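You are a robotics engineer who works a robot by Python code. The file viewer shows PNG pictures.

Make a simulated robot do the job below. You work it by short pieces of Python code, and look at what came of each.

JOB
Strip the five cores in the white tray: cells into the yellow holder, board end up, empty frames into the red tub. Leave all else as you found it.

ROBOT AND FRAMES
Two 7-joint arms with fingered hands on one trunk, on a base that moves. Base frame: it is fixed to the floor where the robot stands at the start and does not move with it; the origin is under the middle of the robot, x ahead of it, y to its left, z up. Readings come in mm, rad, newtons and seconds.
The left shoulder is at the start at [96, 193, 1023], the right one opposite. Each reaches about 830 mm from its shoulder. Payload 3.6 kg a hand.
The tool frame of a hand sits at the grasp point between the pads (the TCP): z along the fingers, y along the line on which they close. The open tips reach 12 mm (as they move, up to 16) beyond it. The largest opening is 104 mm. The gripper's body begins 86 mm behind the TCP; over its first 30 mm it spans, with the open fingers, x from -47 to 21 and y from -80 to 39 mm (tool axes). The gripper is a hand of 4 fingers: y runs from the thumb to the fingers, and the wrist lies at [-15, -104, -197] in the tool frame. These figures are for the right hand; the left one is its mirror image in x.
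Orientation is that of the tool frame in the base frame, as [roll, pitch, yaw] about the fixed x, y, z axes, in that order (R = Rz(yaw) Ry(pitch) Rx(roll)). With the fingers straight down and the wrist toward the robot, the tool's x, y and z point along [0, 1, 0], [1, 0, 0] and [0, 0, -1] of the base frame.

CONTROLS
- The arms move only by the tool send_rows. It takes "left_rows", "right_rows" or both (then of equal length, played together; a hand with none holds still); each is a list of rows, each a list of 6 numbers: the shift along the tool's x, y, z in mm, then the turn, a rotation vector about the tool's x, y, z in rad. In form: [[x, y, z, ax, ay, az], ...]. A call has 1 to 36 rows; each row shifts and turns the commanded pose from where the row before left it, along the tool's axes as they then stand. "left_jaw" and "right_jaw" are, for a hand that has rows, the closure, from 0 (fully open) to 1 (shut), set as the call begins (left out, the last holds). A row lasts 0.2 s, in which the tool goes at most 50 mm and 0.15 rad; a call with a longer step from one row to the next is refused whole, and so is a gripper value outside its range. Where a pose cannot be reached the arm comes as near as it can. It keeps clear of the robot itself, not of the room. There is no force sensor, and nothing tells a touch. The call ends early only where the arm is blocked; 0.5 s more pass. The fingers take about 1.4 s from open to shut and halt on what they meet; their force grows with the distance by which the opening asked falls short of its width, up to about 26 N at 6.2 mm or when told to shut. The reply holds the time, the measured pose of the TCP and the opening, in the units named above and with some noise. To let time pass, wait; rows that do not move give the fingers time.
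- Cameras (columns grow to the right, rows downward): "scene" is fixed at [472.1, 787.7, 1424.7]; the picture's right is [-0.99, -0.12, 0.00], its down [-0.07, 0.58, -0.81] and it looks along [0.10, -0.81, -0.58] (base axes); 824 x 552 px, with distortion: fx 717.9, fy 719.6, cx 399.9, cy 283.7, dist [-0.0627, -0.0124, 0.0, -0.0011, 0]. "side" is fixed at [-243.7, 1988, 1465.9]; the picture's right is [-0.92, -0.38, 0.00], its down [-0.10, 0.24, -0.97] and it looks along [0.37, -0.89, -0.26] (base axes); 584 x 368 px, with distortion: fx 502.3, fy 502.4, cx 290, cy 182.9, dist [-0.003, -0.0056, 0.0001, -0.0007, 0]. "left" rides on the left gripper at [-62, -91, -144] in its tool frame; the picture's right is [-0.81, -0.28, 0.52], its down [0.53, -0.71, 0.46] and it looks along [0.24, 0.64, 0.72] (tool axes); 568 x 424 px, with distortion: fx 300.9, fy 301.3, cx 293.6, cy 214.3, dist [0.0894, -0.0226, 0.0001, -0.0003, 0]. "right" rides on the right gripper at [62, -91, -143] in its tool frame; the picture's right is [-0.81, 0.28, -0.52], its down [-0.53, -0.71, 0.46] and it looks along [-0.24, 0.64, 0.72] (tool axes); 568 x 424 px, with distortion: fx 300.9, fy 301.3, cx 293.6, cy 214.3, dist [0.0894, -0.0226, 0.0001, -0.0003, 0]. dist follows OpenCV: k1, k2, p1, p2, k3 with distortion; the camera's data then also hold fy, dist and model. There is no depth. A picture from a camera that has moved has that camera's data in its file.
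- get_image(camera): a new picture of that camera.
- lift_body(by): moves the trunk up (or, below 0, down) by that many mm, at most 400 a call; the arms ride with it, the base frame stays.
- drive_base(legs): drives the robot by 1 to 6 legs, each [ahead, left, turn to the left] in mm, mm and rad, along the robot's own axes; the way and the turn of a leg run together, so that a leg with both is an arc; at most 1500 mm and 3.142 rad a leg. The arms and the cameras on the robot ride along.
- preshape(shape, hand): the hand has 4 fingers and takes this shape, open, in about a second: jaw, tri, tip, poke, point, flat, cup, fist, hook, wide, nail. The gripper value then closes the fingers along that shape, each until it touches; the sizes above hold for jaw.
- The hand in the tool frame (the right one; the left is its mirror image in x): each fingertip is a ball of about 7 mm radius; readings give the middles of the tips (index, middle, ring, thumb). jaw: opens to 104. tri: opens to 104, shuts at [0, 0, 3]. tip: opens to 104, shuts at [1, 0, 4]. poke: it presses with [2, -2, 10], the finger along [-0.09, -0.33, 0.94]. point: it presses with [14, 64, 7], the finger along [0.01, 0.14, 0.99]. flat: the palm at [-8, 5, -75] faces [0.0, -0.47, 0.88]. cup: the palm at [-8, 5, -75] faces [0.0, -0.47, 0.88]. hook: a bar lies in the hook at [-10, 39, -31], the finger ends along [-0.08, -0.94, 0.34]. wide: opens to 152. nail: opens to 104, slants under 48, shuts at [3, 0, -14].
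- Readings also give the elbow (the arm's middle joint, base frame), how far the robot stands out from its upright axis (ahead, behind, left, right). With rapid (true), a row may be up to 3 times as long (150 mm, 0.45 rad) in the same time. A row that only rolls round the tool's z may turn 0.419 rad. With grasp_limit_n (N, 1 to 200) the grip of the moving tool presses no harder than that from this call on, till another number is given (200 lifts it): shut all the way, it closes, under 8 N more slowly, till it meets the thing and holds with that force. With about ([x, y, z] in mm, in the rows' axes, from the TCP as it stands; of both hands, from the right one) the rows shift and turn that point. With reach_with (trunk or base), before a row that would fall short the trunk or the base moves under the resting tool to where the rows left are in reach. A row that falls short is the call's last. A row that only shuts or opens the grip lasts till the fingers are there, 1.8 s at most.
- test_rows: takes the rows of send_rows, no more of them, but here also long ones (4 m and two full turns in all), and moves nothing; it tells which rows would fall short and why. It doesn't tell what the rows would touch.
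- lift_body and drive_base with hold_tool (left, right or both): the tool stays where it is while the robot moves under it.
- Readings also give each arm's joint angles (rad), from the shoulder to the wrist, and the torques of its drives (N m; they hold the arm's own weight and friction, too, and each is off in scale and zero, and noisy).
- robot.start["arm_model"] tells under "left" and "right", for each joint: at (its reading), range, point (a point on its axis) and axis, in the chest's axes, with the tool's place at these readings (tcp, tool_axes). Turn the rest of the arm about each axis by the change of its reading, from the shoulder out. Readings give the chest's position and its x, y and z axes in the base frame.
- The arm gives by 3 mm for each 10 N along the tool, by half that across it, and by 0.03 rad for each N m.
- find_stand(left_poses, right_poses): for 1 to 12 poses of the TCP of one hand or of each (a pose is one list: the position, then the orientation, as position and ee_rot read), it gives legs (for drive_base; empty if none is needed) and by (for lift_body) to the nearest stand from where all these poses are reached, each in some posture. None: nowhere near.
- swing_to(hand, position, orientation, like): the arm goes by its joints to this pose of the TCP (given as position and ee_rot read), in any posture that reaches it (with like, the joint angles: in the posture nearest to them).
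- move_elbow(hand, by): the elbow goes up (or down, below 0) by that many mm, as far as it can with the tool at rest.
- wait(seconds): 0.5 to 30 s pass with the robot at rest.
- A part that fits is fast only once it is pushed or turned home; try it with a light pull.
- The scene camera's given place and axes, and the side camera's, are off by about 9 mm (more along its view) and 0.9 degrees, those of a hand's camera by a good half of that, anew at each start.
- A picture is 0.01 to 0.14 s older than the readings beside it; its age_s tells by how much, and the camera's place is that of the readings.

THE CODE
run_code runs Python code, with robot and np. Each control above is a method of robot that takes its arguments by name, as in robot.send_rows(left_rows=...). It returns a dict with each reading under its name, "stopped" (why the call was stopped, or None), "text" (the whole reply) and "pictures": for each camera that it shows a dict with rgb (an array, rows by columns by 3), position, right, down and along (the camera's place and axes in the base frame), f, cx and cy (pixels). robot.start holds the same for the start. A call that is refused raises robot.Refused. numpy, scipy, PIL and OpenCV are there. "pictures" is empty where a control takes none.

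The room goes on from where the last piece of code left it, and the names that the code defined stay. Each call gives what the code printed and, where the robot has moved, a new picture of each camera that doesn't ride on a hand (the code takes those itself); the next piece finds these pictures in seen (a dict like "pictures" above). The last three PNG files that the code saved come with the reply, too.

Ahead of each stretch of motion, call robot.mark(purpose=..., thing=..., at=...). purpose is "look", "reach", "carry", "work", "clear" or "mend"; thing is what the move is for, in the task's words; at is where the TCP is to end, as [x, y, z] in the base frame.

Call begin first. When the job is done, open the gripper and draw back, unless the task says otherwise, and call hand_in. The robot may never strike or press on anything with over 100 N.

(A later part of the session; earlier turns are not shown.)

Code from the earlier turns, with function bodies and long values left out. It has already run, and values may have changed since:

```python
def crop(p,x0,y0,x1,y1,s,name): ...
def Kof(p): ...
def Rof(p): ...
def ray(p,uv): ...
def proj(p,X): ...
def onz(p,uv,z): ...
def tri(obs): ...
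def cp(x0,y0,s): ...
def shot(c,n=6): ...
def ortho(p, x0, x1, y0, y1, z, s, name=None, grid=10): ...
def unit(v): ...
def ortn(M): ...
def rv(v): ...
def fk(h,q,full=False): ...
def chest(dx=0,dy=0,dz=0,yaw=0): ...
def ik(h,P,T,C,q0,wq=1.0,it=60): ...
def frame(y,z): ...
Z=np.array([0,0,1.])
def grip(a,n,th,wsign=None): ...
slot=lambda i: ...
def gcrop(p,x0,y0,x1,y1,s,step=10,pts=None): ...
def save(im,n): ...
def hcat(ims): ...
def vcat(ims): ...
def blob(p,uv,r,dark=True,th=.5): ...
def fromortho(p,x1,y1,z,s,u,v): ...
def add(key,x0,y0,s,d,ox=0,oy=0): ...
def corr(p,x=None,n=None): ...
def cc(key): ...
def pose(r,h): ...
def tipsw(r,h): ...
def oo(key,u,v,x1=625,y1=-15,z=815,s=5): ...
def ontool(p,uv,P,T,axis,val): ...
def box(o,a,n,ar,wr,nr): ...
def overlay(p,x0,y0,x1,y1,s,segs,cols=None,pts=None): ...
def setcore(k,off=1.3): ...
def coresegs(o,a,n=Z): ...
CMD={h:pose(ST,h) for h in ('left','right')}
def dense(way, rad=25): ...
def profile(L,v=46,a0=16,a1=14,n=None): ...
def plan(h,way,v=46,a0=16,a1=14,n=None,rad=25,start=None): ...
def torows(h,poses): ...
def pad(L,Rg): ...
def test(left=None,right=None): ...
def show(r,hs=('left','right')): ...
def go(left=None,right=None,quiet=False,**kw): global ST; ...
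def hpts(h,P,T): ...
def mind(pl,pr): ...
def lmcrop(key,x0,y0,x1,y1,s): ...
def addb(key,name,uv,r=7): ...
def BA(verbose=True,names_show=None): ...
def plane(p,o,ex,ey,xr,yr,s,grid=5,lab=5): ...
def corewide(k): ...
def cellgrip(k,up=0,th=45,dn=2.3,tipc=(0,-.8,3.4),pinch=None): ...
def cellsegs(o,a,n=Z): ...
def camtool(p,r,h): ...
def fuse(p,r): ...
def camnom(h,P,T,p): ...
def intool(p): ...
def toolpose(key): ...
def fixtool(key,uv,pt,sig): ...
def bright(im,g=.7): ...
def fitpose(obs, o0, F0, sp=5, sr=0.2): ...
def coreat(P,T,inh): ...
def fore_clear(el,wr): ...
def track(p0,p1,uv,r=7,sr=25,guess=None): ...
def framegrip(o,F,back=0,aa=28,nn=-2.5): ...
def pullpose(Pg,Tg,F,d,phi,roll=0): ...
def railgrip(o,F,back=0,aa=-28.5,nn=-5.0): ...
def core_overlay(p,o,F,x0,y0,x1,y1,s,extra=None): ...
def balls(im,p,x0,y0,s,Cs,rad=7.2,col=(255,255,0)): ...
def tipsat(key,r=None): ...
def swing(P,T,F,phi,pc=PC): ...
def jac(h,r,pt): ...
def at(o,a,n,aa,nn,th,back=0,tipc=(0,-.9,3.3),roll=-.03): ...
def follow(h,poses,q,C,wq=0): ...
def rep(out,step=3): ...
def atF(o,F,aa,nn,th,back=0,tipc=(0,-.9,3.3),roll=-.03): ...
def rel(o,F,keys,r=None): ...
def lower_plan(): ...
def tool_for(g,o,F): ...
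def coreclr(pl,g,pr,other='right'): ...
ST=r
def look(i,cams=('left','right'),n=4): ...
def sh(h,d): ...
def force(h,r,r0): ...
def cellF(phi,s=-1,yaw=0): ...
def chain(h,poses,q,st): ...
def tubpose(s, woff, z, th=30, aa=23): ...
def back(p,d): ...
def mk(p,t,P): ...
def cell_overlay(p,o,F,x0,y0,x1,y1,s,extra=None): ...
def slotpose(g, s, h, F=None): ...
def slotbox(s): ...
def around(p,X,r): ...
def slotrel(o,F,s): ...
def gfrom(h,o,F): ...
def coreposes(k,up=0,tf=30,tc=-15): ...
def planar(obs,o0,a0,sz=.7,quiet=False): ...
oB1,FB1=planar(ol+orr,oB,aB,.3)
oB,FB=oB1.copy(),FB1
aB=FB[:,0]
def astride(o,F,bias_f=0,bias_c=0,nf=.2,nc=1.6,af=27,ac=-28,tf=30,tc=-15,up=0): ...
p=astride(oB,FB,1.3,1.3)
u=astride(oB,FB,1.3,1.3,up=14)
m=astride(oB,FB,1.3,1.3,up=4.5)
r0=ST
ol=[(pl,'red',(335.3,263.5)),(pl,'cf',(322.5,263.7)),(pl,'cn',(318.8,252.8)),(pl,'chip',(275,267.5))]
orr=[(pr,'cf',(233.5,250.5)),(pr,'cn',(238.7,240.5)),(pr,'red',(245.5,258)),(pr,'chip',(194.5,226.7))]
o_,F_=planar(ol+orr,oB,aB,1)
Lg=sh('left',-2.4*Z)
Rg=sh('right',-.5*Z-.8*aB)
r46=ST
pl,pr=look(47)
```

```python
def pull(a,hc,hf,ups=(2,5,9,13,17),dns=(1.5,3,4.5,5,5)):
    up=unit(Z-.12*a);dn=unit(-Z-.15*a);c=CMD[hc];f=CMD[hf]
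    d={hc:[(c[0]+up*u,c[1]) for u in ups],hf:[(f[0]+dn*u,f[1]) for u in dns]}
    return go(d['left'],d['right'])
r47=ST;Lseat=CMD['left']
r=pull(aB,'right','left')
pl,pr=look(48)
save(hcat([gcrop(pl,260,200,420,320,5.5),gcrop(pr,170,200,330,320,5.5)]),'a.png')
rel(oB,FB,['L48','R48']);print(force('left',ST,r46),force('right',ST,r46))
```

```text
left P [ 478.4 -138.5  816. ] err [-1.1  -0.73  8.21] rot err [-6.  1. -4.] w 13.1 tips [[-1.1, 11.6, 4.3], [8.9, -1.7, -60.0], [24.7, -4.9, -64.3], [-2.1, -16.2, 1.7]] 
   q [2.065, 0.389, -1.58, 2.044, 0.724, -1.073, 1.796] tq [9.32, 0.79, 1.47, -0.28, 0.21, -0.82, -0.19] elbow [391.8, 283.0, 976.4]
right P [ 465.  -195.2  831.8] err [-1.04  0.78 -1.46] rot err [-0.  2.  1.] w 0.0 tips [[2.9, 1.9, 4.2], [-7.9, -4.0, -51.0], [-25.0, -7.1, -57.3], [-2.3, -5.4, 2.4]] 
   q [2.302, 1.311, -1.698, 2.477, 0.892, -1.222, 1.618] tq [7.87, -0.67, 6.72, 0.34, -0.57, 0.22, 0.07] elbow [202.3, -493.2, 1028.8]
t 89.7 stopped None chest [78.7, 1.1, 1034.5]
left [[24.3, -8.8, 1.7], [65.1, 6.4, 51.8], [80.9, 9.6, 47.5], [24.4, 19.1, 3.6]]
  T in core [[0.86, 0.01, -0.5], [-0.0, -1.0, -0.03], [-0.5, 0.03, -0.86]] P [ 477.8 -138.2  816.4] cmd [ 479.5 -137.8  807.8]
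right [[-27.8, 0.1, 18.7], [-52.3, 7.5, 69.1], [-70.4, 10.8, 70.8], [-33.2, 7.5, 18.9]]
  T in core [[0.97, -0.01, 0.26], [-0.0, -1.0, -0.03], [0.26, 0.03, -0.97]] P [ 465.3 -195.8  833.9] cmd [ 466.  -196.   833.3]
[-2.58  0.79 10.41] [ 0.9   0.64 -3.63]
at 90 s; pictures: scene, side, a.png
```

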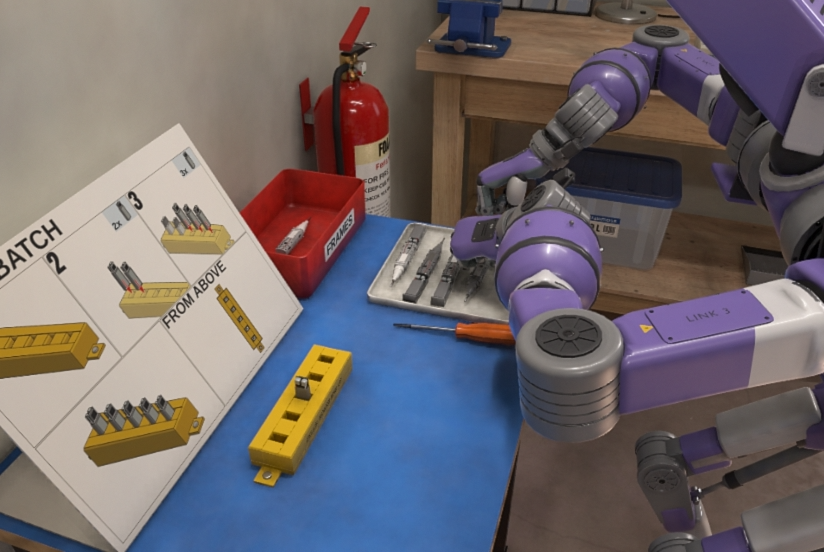

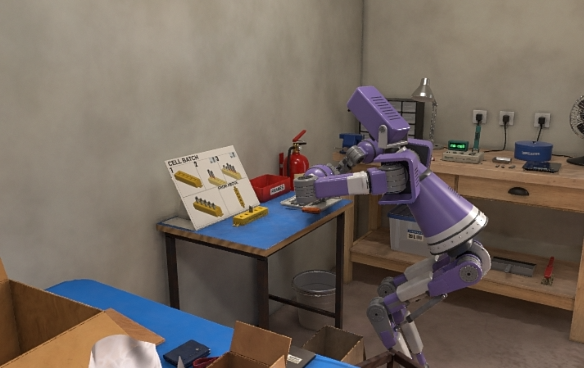

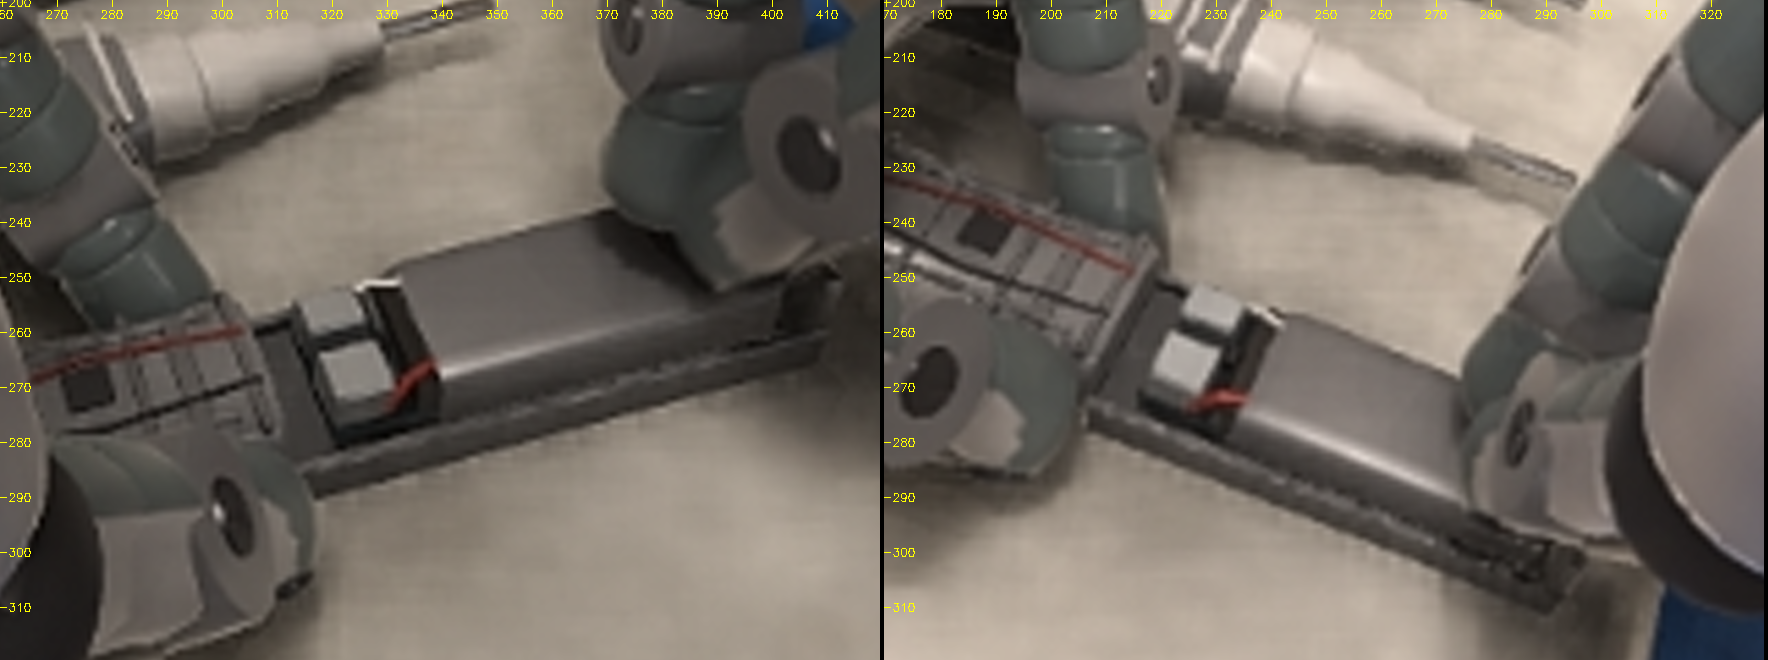

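```python
mk('mend','cell of the second core, gripped anew after the pinch slid off',Rg[0])
c=CMD['right']
rowsR=[c,c,(Rg[0]+Z*9,Rg[1]),(Rg[0]+Z*2,Rg[1]),(Rg[0]-Z*.3,Rg[1])]
r=go([(Lseat[0]-Z*1,Lseat[1])],rowsR,right_jaw=.73)
pl,pr=look(49)
save(hcat([gcrop(pl,260,200,420,320,5.5),gcrop(pr,170,200,330,320,5.5)]),'a.png')
rel(oB,FB,['L49','R49']);print(force('left',ST,r46),force('right',ST,r46))
```

```text
left P [ 477.8 -137.8  815.9] err [-1.87 -0.75  4.17] rot err [-3.  0. -3.] w 13.2 tips [[-1.1, 11.6, 4.3], [8.9, -1.7, -60.0], [24.4, -4.3, -66.9], [-2.1, -16.2, 1.7]] 
   q [2.063, 0.389, -1.581, 2.044, 0.724, -1.075, 1.794] tq [10.51, 0.34, 3.82, 0.44, -0.11, -0.35, -0.07] elbow [390.5, 286.4, 979.9]
right P [ 465.9 -193.2  816.7] err [-0.6   0.8   0.62] rot err [-1.  5.  2.] w 30.1 tips [[-0.3, 20.7, 4.3], [-8.2, -4.8, -47.5], [-24.7, -7.1, -55.2], [0.0, -22.5, 2.8]] 
   q [2.297, 1.293, -1.763, 2.47, 0.826, -1.197, 1.658] tq [7.12, -1.59, 5.57, 0.05, -0.52, 0.19, 0.06] elbow [208.3, -485.4, 1026.2]
t 91.6 stopped None chest [79.6, -0.6, 1033.9]
left [[26.0, -10.3, 0.1], [66.7, 4.9, 50.4], [83.6, 7.7, 48.5], [26.1, 17.6, 2.1]]
  T in core [[0.87, 0.01, -0.5], [-0.0, -1.0, -0.03], [-0.5, 0.03, -0.86]] P [ 479.7 -136.8  814.9] cmd [ 479.7 -137.1  811.7]
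right [[-29.1, -18.1, 0.3], [-49.8, 8.7, 47.7], [-67.7, 11.2, 50.9], [-28.9, 25.1, 0.7]]
  T in core [[0.97, -0.01, 0.26], [-0.0, -1.0, -0.03], [0.26, 0.02, -0.97]] P [ 465.2 -193.8  815.9] cmd [ 466.5 -194.   816.1]
[-1.58  0.77  5.71] [-1.96 -1.4   0.75]
at 92 s; pictures: scene, side, a.png
```

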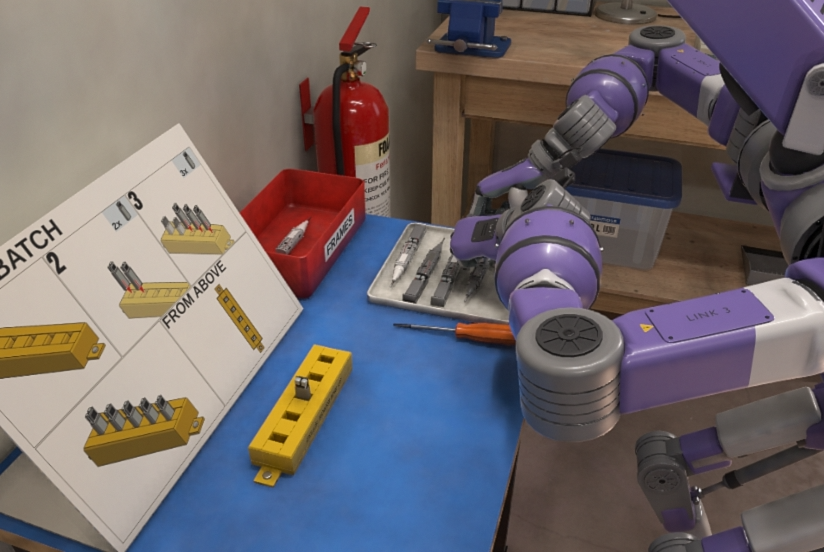

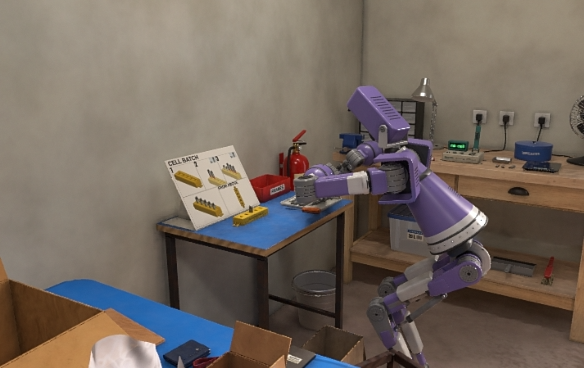

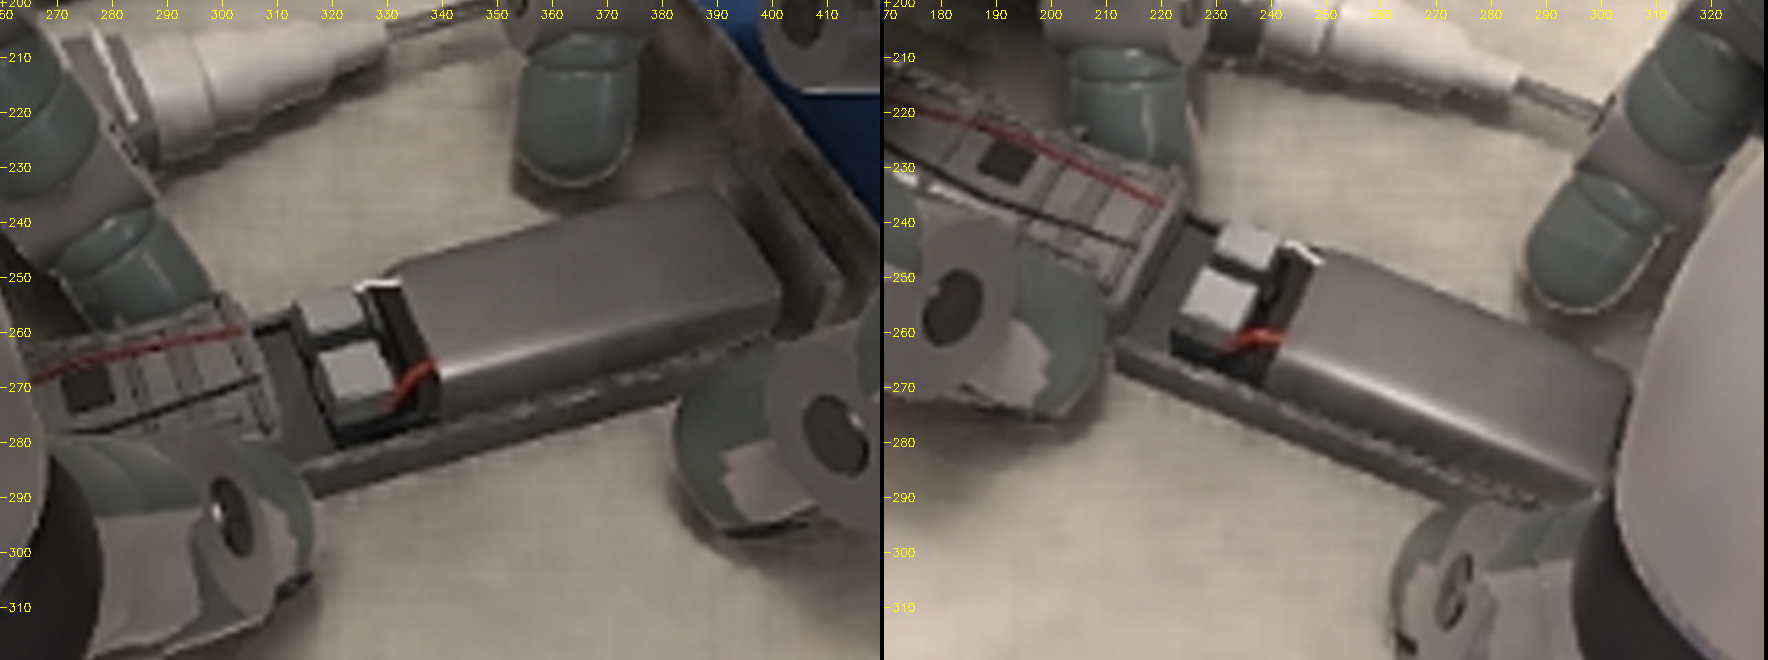

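```python
r49=ST
c=CMD['right']
r=go(None,[c]*3,right_jaw=1.0,grasp_limit_n=200)
def sep(r,h): t=np.array(r[h+'_fingertips']);return (round(r['clock'],1),'sep',round(np.linalg.norm(t[0]-t[3]),1),'w',r[h+'_gripper_width'],t[0].tolist(),t[3].tolist(),'mid',t[1][2],'dz',round(r[h+'_position'][2]-CMD[h][0][2],1),force(h,r,r49).round(1))
print(sep(r,'right'))
for i in range(3):
    r=robot.wait(seconds=.6);ST=r;print(sep(r,'right'))
pl,pr=look(50)
save(hcat([gcrop(pl,260,200,420,320,5.5),gcrop(pr,170,200,330,320,5.5)]),'a.png')
rel(oB,FB,['L50','R50'])
```

```text
right P [ 465.7 -193.1  816.8] err [-0.8   0.9   0.72] rot err [-3.  3.  0.] w 12.7 tips [[1.4, 11.3, 3.9], [-8.2, -4.2, -49.4], [-25.3, -7.1, -58.0], [0.7, -15.0, 3.3]] 
   q [2.297, 1.293, -1.761, 2.471, 0.827, -1.197, 1.658] tq [7.25, -0.59, 5.21, 0.2, -0.37, -0.11, -0.02] elbow [208.3, -485.4, 1026.2]
t 93.2 stopped None chest [79.5, -0.6, 1033.9]
(93.2, 'sep', np.float64(26.3), 'w', 12.7, [1.4, 11.3, 3.9], [0.7, -15.0, 3.3], 'mid', np.float64(-49.4), 'dz', np.float64(0.7), array([ 2.8,  2.6, -1.5]))
(93.8, 'sep', np.float64(26.3), 'w', 12.2, [1.4, 11.3, 3.9], [0.7, -15.0, 3.3], 'mid', np.float64(-49.4), 'dz', np.float64(0.7), array([ 1.4,  1.8, -0.2]))
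(94.4, 'sep', np.float64(26.3), 'w', 12.2, [1.4, 11.3, 3.9], [0.7, -15.0, 3.3], 'mid', np.float64(-49.4), 'dz', np.float64(0.7), array([ 1.5,  1.7, -0.2]))
(95.0, 'sep', np.float64(26.3), 'w', 12.2, [1.4, 11.3, 3.9], [0.7, -15.0, 3.3], 'mid', np.float64(-49.4), 'dz', np.float64(0.7), array([ 1.4,  1.4, -0.1]))
left [[25.9, -10.4, 0.3], [66.6, 4.8, 50.5], [83.4, 7.6, 48.6], [25.9, 17.5, 2.3]]
  T in core [[0.86, 0.01, -0.5], [-0.0, -1.0, -0.03], [-0.5, 0.03, -0.86]] P [ 479.8 -137.   815. ] cmd [ 479.7 -137.1  811.7]
right [[-27.5, -9.9, 2.5], [-50.3, 7.0, 51.1], [-69.0, 10.2, 55.0], [-28.1, 16.4, 2.2]]
  T in core [[0.97, -0.01, 0.26], [-0.0, -1.0, -0.03], [0.26, 0.03, -0.97]] P [ 466.4 -194.   817.5] cmd [ 466.5 -194.   816.1]
at 95 s; pictures: scene, side, a.png
```

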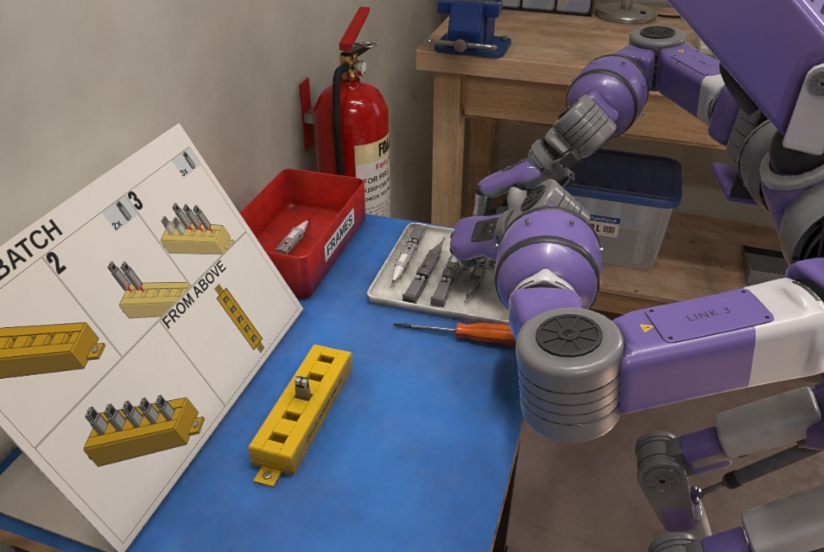

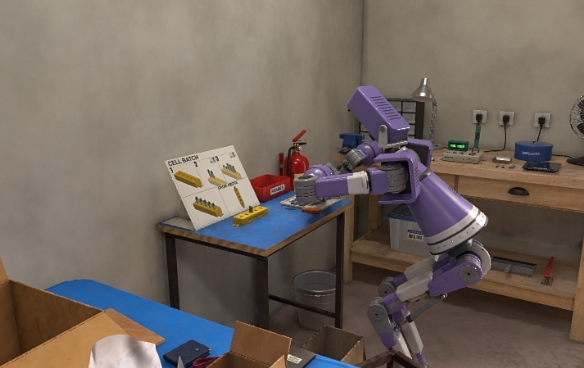

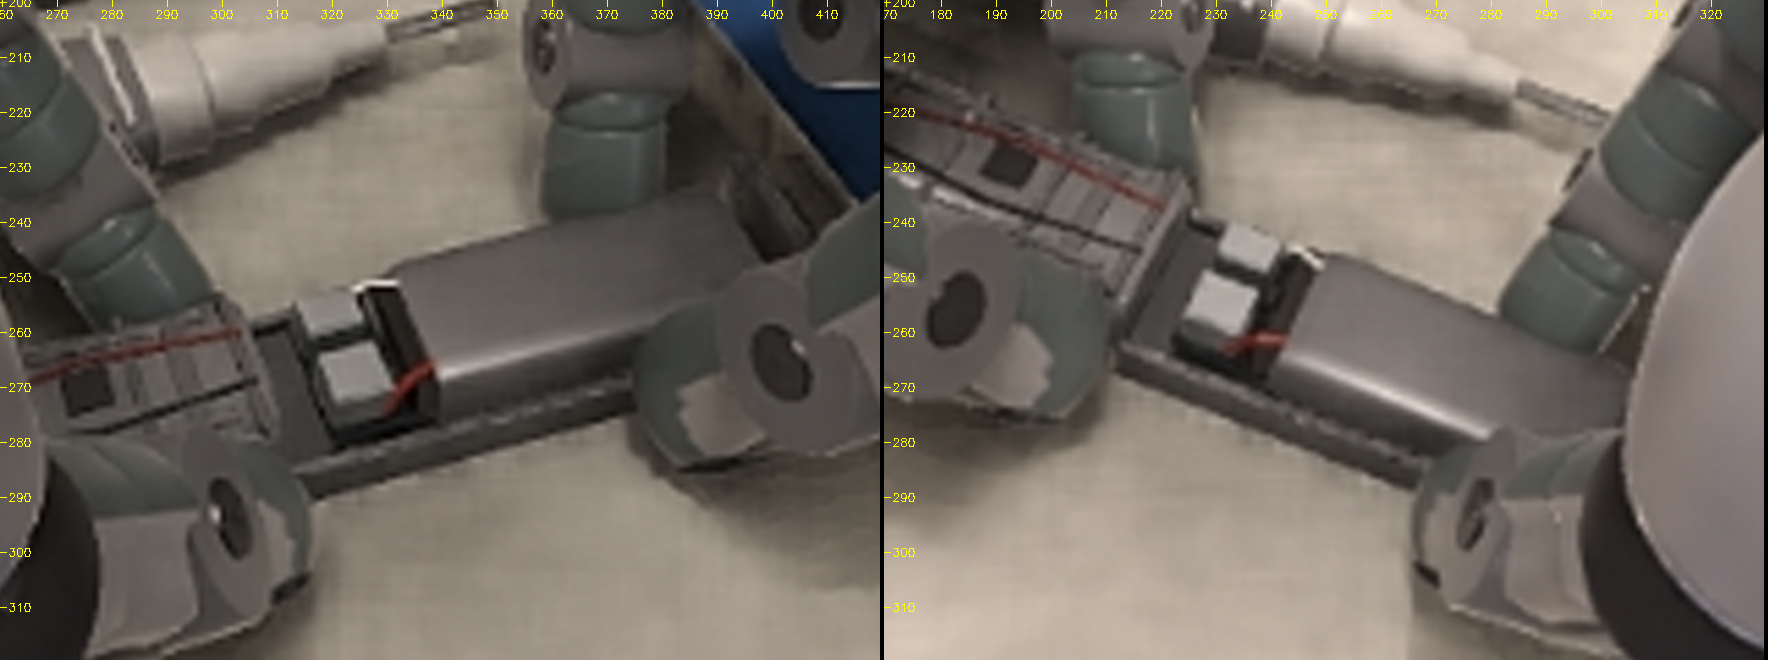

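```python
r=go(None,[c]*3,quiet=True);print(sep(r,'right'));print(r['text'][-900:])
```

```text
(95.6, 'sep', np.float64(26.3), 'w', 12.2, [1.4, 11.3, 3.9], [0.7, -15.0, 3.3], 'mid', np.float64(-49.4), 'dz', np.float64(0.7), array([ 1.3,  1.5, -0. ]))
6.9], [-2.1, -16.2, 1.7]]
left_joint angles: [2.063, 0.389, -1.58, 2.044, 0.724, -1.075, 1.796]
left_joint torques: [11.18, 0.35, 3.55, 0.17, -0.06, -0.48, -0.14]
left_elbow: [390.5, 286.4, 979.9]
right_position: [465.7, -193.2, 816.8]
right_ee_rot: [3.114, -0.26, 1.343]
right_gripper_width: 12.2
right_shape: tip
right_fingertips: [[1.4, 11.3, 3.9], [-8.2, -4.2, -49.4], [-25.3, -7.1, -58.0], [0.7, -15.0, 3.3]]
right_joint angles: [2.297, 1.293, -1.761, 2.471, 0.827, -1.197, 1.658]
right_joint torques: [6.85, -1.02, 5.24, 0.01, -0.42, -0.12, 0.0]
right_elbow: [208.3, -485.4, 1026.2]
right joints allow a turn about the tool's z of: [1.571, -0.873]
trunk travel left (down, up): [-250.0, 286.0]
robot x, y, heading: [-1.1, -1.3, -0.001]
stands out: [531.0, 292.0, 338.0, 548.0]
chest position: [79.6, -0.6, 1033.8]
chest axes: [[0.8021, 0.0, -0.5972], [0.0, 1.0, -0.0001], [0.5972, 0.0, 0.8021]]
at 96 s; pictures: scene, side
```

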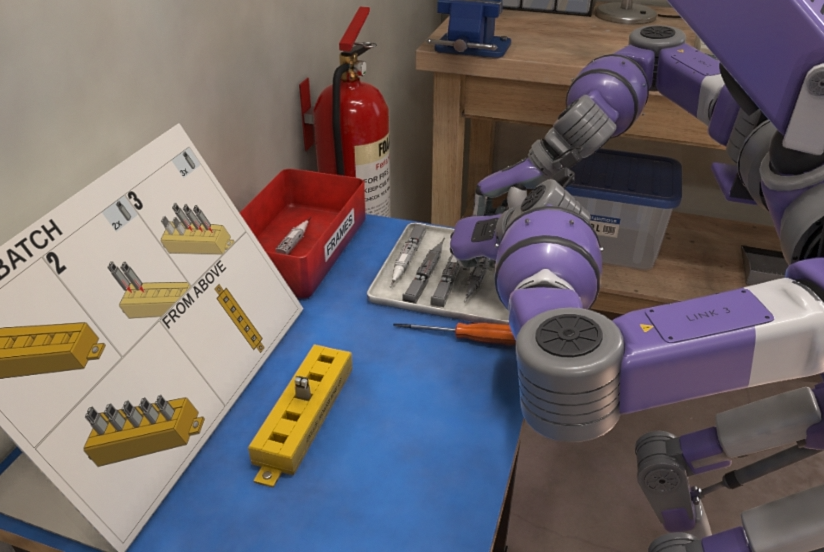

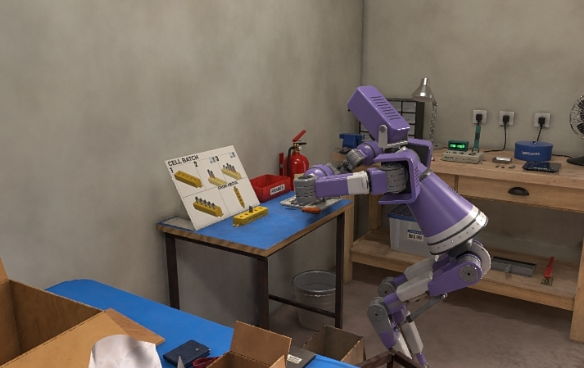

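```python
upB=unit(Z-.12*aB)
r=go(None,[(c[0]+upB*1.5,c[1]),(c[0]+upB*3,c[1]),(c[0]+upB*3,c[1])],quiet=True);print(sep(r,'right'),force('left',r,r49))
pl,pr=look(51)
save(hcat([gcrop(pl,260,200,420,320,5.5),gcrop(pr,170,200,330,320,5.5)]),'a.png')
rel(oB,FB,['L51','R51'])
```

```text
(96.7, 'sep', np.float64(24.6), 'w', 11.6, [1.4, 11.3, 3.9], [0.6, -13.3, 3.1], 'mid', np.float64(-51.2), 'dz', np.float64(-1.9), array([ 3.3,  3.8, -4.2])) [ 0.43 -2.08 -0.94]
left [[25.8, -10.4, 0.2], [66.5, 4.8, 50.4], [83.4, 7.6, 48.6], [25.9, 17.5, 2.3]]
  T in core [[0.86, 0.01, -0.5], [-0.0, -1.0, -0.03], [-0.5, 0.03, -0.86]] P [ 479.7 -137.1  815. ] cmd [ 479.7 -137.1  811.7]
right [[-26.1, -8.0, 3.9], [-49.9, 9.1, 54.2], [-67.6, 11.0, 57.7], [-26.9, 16.6, 3.9]]
  T in core [[0.97, -0.01, 0.26], [-0.0, -1.0, -0.03], [0.26, 0.02, -0.97]] P [ 464.9 -192.3  819. ] cmd [ 466.4 -194.4  819.1]
at 97 s; pictures: scene, side, a.png
```

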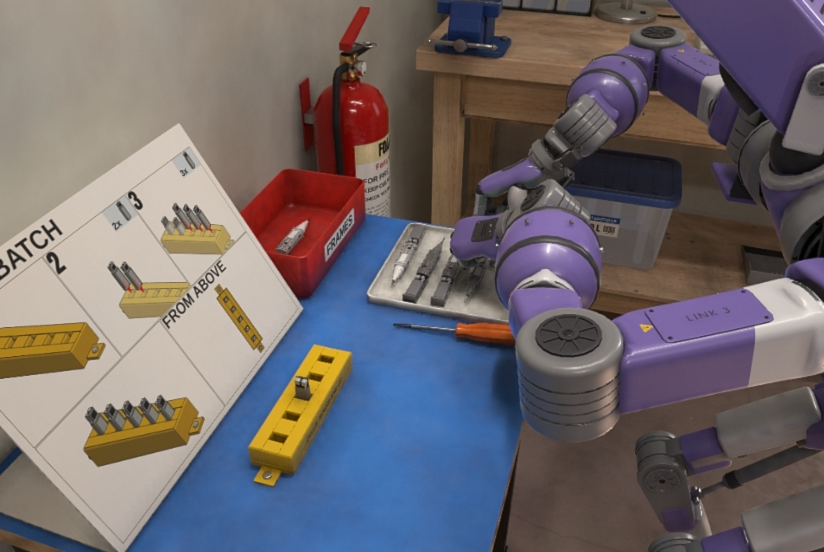

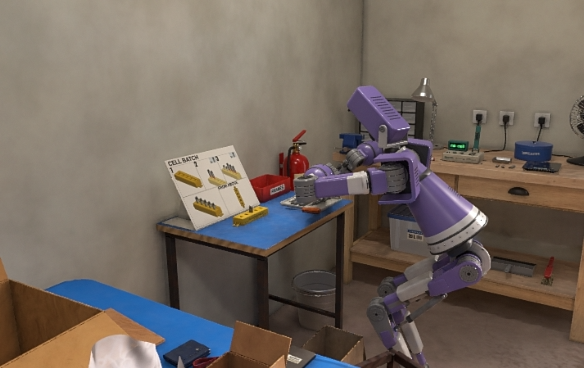

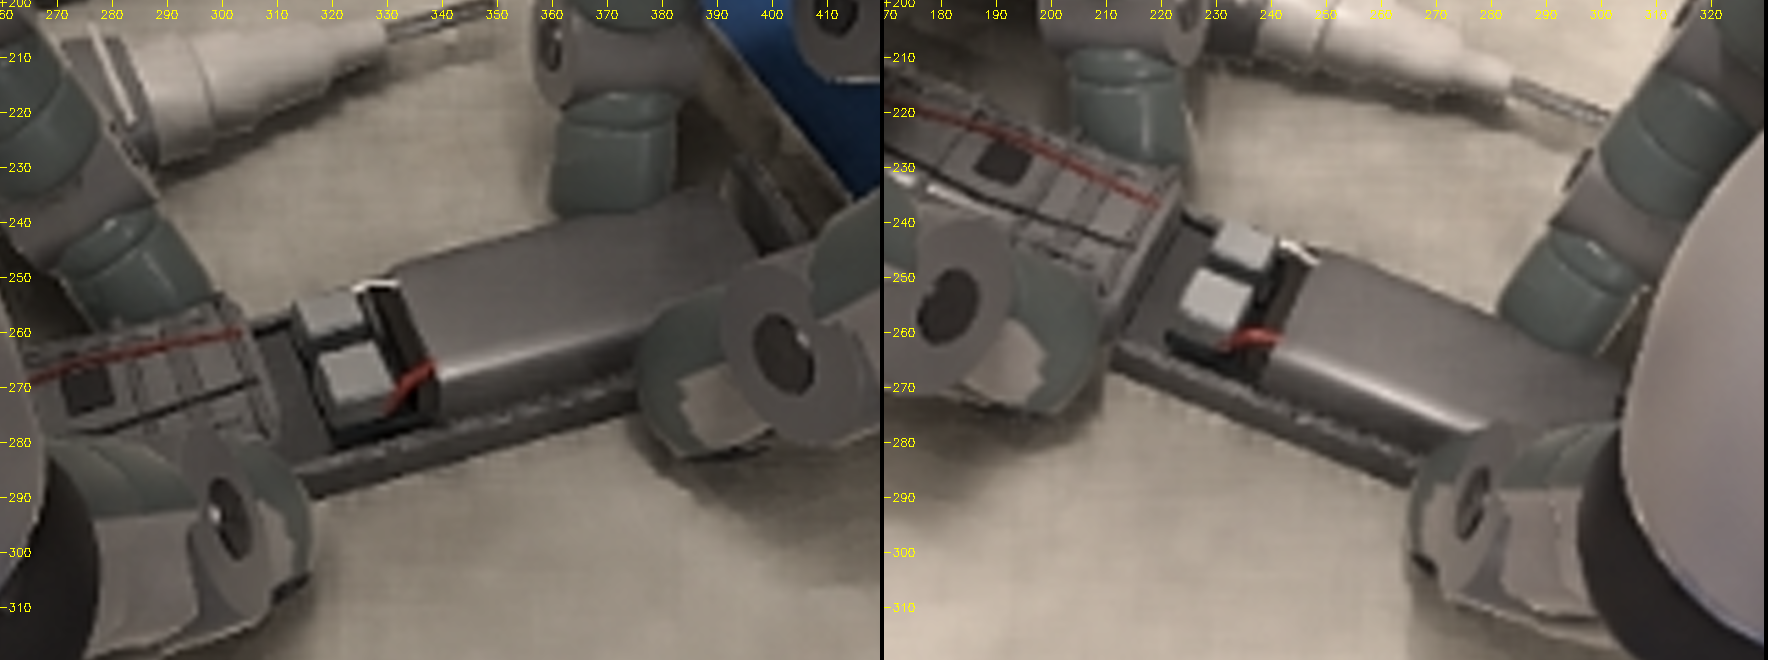

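```python
r=robot.wait(seconds=1.0);ST=r;print(sep(r,'right'),force('left',r,r49))
```

```text
(97.7, 'sep', np.float64(24.6), 'w', 11.6, [1.4, 11.3, 3.9], [0.6, -13.3, 3.1], 'mid', np.float64(-51.2), 'dz', np.float64(-1.9), array([ 2.7,  3. , -4. ])) [ 0.04 -2.29 -0.67]
at 98 s; pictures: scene, side
```

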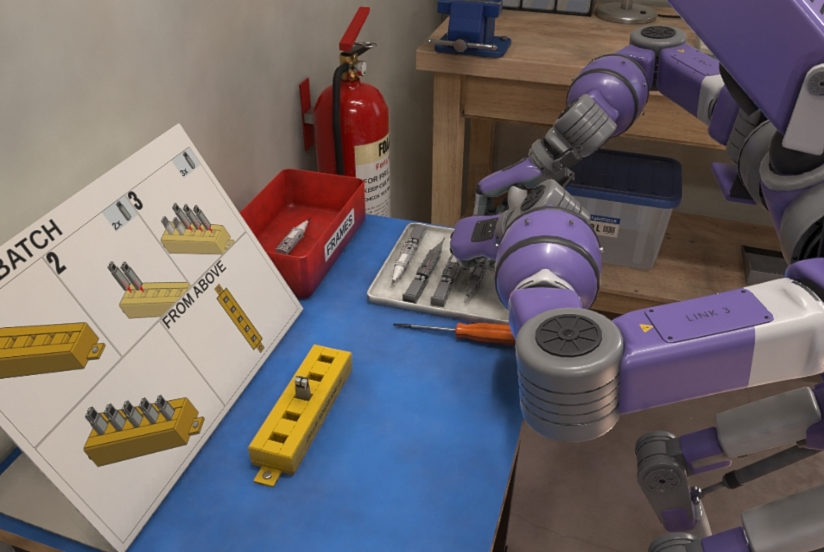

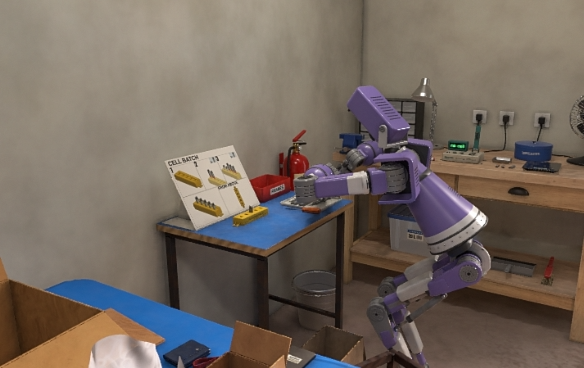

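```python
c2=CMD['right']
r=go(None,[c2]*3,quiet=True,right_jaw=1.0,grasp_limit_n=40);print(sep(r,'right'),force('left',r,r49))
print(robot.start['text'][:3000])
```

```text
(98.3, 'sep', np.float64(24.6), 'w', 11.6, [1.4, 11.3, 3.9], [0.6, -13.3, 3.1], 'mid', np.float64(-51.2), 'dz', np.float64(-1.9), array([ 2.5,  3. , -3.7])) [-0.32 -1.54 -0.36]
clock: 0.0
left_position: [475.4, 57.8, 1026.5]
left_ee_rot: [-3.141, 0.001, 1.572]
left_gripper_width: 103.7
left_shape: jaw
left_fingertips: [[-5.6, 57.8, 2.6], [10.1, 59.1, 4.8], [27.8, 60.0, 0.4], [-0.2, -59.4, 2.4]]
left_joint angles: [2.37, 0.515, -1.019, 2.053, 1.306, -2.011, 1.36]
left_joint torques: [12.52, 0.01, 4.55, -1.46, -0.57, 0.18, 0.15]
left_elbow: [376.0, 322.7, 1080.3]
right_position: [405.4, -263.8, 964.5]
right_ee_rot: [3.139, 0.002, 1.571]
right_gripper_width: 103.4
right_shape: jaw
right_fingertips: [[6.7, 57.7, 2.5], [-11.7, 59.4, 3.5], [-28.0, 58.6, 0.3], [-0.4, -58.9, 2.2]]
right_joint angles: [1.599, 1.218, -0.225, 2.442, 1.426, -1.892, 0.941]
right_joint torques: [7.37, 4.42, 5.04, -1.37, -0.45, 0.38, 0.08]
right_elbow: [207.3, -483.9, 979.3]
trunk travel left (down, up): [-250.0, 286.0]
robot x, y, heading: [-1.1, -1.3, -0.001]
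stands out: [551.0, 292.0, 397.0, 559.0]
chest position: [80.3, -0.4, 1033.9]
chest axes: [[0.8012, 0.0, -0.5984], [0.0, 1.0, 0.0], [0.5984, 0.0, 0.8012]]
at 98 s; pictures: scene, side
```

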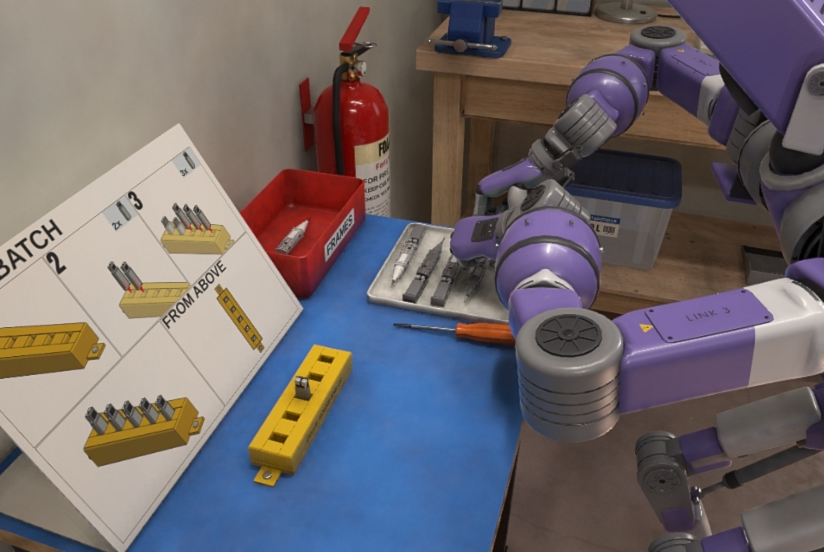

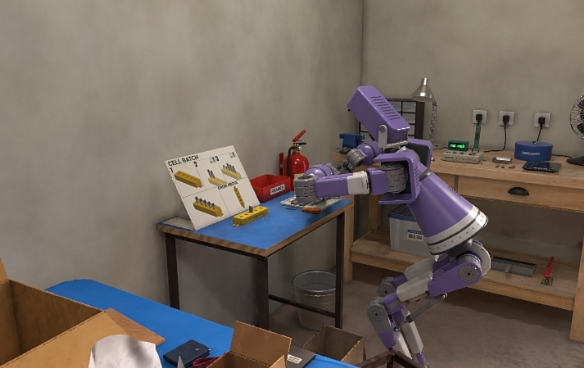

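```python
r=go(None,[(c[0]+upB*u,c[1]) for u in (4.3,5.6,7)],quiet=True);print(sep(r,'right'),force('left',r,r49))
pl,pr=look(52)
save(hcat([gcrop(pl,260,200,420,320,5.5),gcrop(pr,170,200,330,320,5.5)]),'a.png')
rel(oB,FB,['L52','R52'])
```

```text
(99.4, 'sep', np.float64(24.4), 'w', 8.4, [1.0, 11.1, 3.9], [0.6, -13.3, 3.2], 'mid', np.float64(-53.3), 'dz', np.float64(-2.0), array([ 2.4,  2.7, -9. ])) [-0.19 -1.84  0.35]
left [[24.5, -10.6, 0.9], [65.2, 4.6, 51.1], [82.0, 7.4, 49.3], [25.9, 17.5, 3.0]]
  T in core [[0.87, 0.01, -0.5], [-0.0, -1.0, -0.03], [-0.5, 0.03, -0.86]] P [ 479.7 -138.4  815.7] cmd [ 479.7 -137.1  811.7]
right [[-28.2, -9.7, 4.2], [-51.0, 6.7, 56.9], [-69.3, 9.0, 59.7], [-28.6, 14.8, 4.2]]
  T in core [[0.97, -0.01, 0.26], [-0.0, -1.0, -0.02], [0.26, 0.02, -0.97]] P [ 466.3 -194.3  819.4] cmd [ 466.3 -194.8  823. ]
at 99 s; pictures: scene, side, a.png
```

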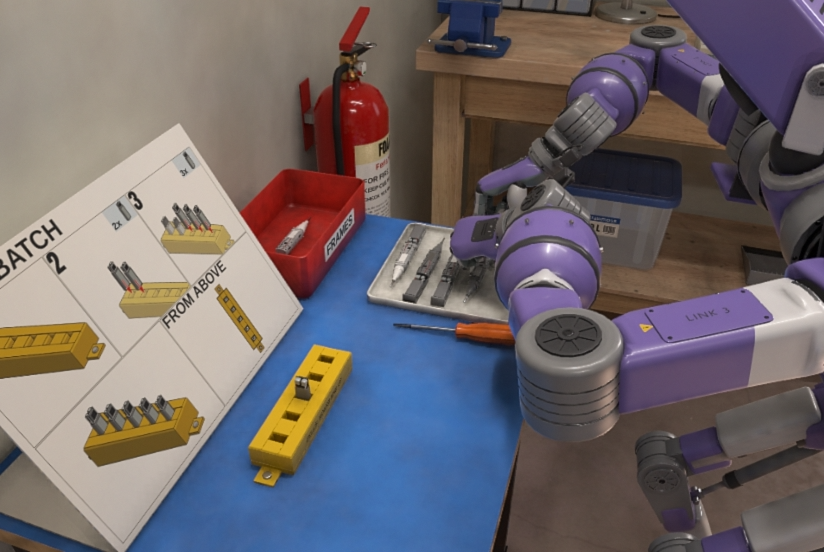

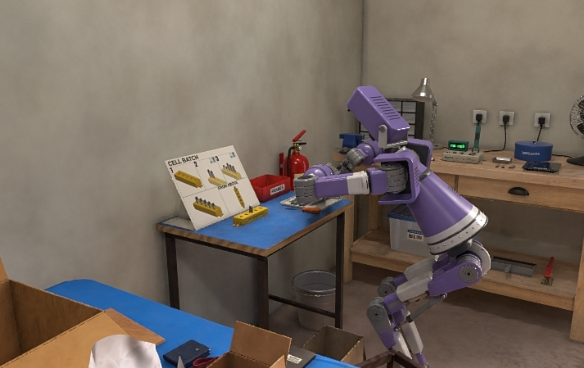

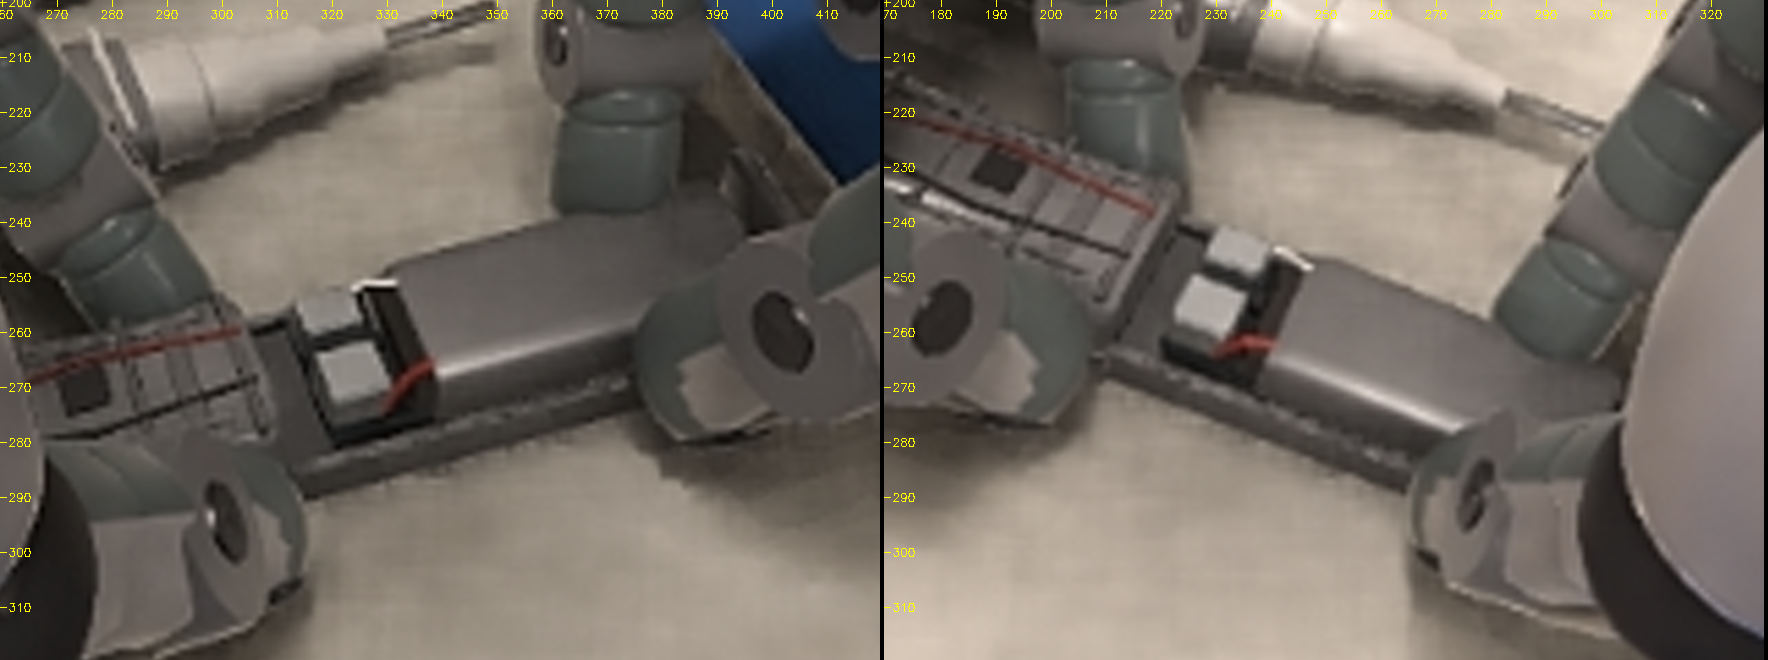

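```python
r=go(None,[(c[0]+upB*u,c[1]) for u in (7,7,7.3,7.8,8.5,9.5,10.7,12)],quiet=True);print(sep(r,'right'),force('left',r,r49))
pl,pr=look(53)
save(hcat([gcrop(pl,260,200,420,320,5.5),gcrop(pr,170,200,330,320,5.5)]),'a.png')
rel(oB,FB,['L53','R53'])
```

```text
(101.4, 'sep', np.float64(21.7), 'w', 7.3, [1.4, 10.6, 4.2], [1.8, -11.1, 3.2], 'mid', np.float64(-57.0), 'dz', np.float64(-2.9), array([  3. ,   4.4, -11.4])) [ 0.66 -2.56  2.53]
left [[26.3, -8.7, 3.0], [67.1, 6.6, 53.1], [83.9, 9.4, 51.2], [27.6, 19.4, 5.1]]
  T in core [[0.86, 0.02, -0.5], [-0.0, -1.0, -0.03], [-0.5, 0.03, -0.86]] P [ 478.2 -136.3  817.7] cmd [ 479.7 -137.1  811.7]
right [[-25.9, -8.1, 9.2], [-50.6, 7.0, 65.6], [-68.6, 9.3, 69.2], [-25.6, 13.6, 9.7]]
  T in core [[0.97, -0.01, 0.25], [-0.0, -1.0, -0.02], [0.25, 0.02, -0.97]] P [ 465.7 -192.3  824.5] cmd [ 466.2 -195.4  828. ]
at 101 s; pictures: scene, side, a.png
```

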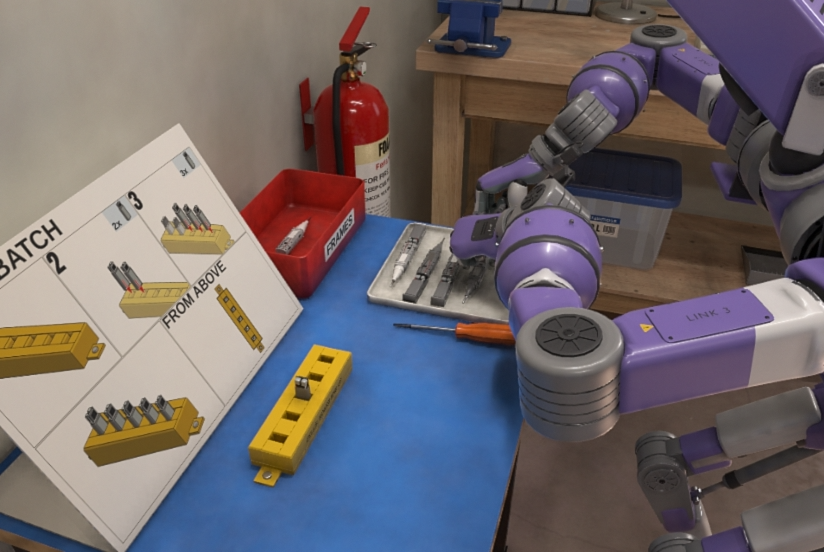

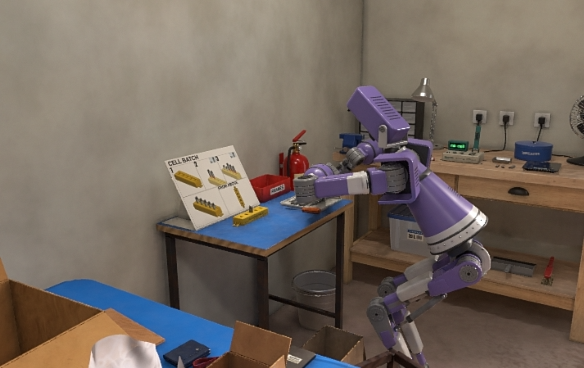

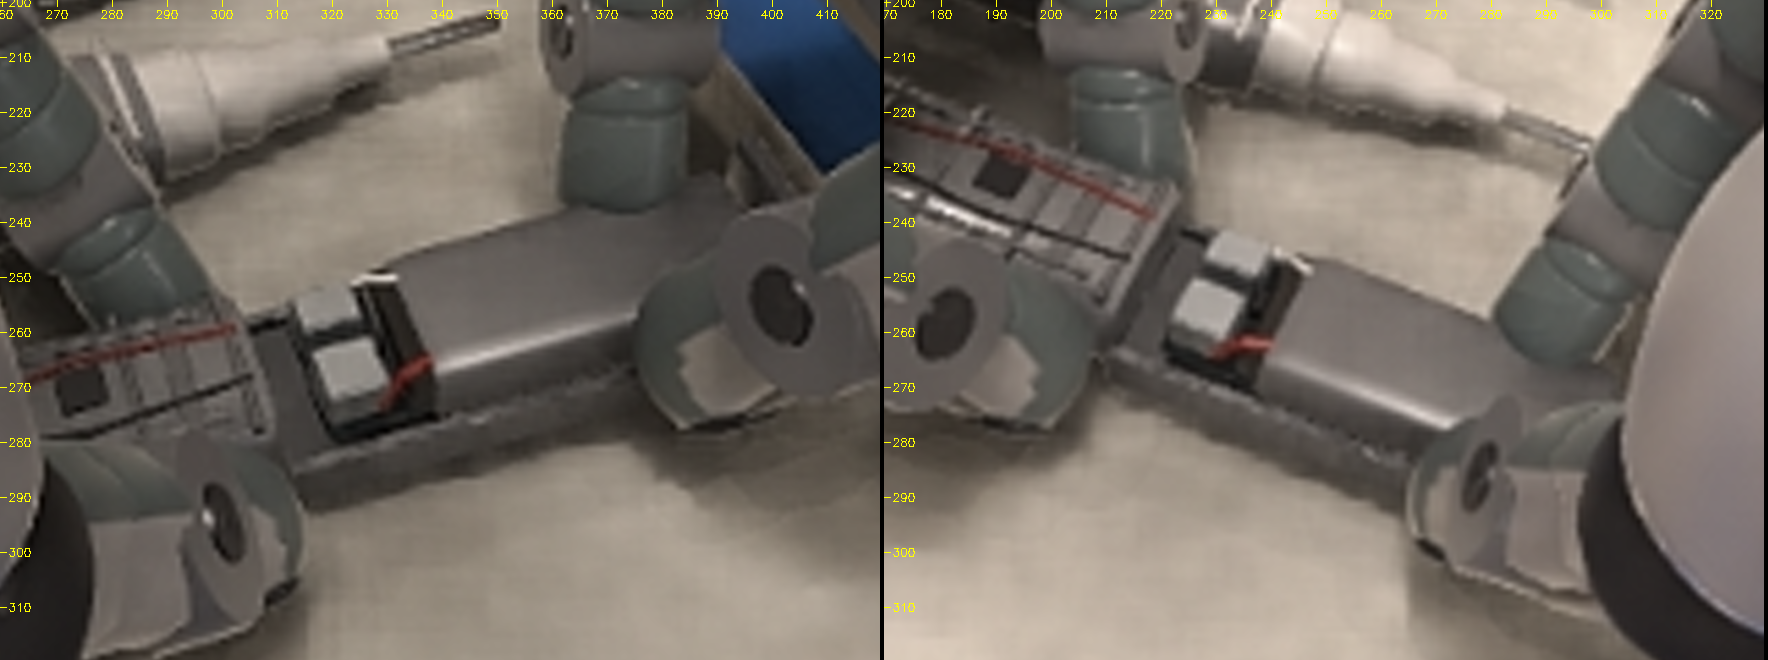

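```python
f=CMD['left'];dnB=unit(-Z-.15*aB)
r=go([(f[0]+dnB*5,f[1])]*2,[(c[0]+upB*u,c[1]) for u in (19,22)],quiet=True);print(sep(r,'right'),force('left',r,r49))
pl,pr=look(54)
save(hcat([gcrop(pl,260,200,420,320,5.5),gcrop(pr,170,200,330,320,5.5)]),'a.png')
rel(oB,FB,['L54','R54'])
```

```text
(102.3, 'sep', np.float64(23.7), 'w', 7.0, [0.8, 10.7, 3.5], [2.4, -12.9, 2.8], 'mid', np.float64(-58.2), 'dz', np.float64(-0.7), array([ 0.9,  0.3, -4.3])) [0.58 1.21 8.3 ]
left [[25.0, -12.3, 1.9], [66.5, 5.0, 51.1], [83.3, 7.7, 49.2], [26.4, 17.1, 1.7]]
  T in core [[0.86, 0.01, -0.5], [-0.0, -1.0, -0.03], [-0.5, 0.03, -0.86]] P [ 479.4 -137.2  815.7] cmd [ 479.5 -137.8  806.8]
right [[-30.8, -8.4, 21.7], [-56.0, 6.1, 78.5], [-72.8, 8.2, 82.2], [-29.2, 15.2, 22.2]]
  T in core [[0.97, -0.01, 0.25], [-0.0, -1.0, -0.03], [0.25, 0.03, -0.97]] P [ 465.  -196.4  836.5] cmd [ 465.9 -196.6  837.9]
at 102 s; pictures: scene, side, a.png
```

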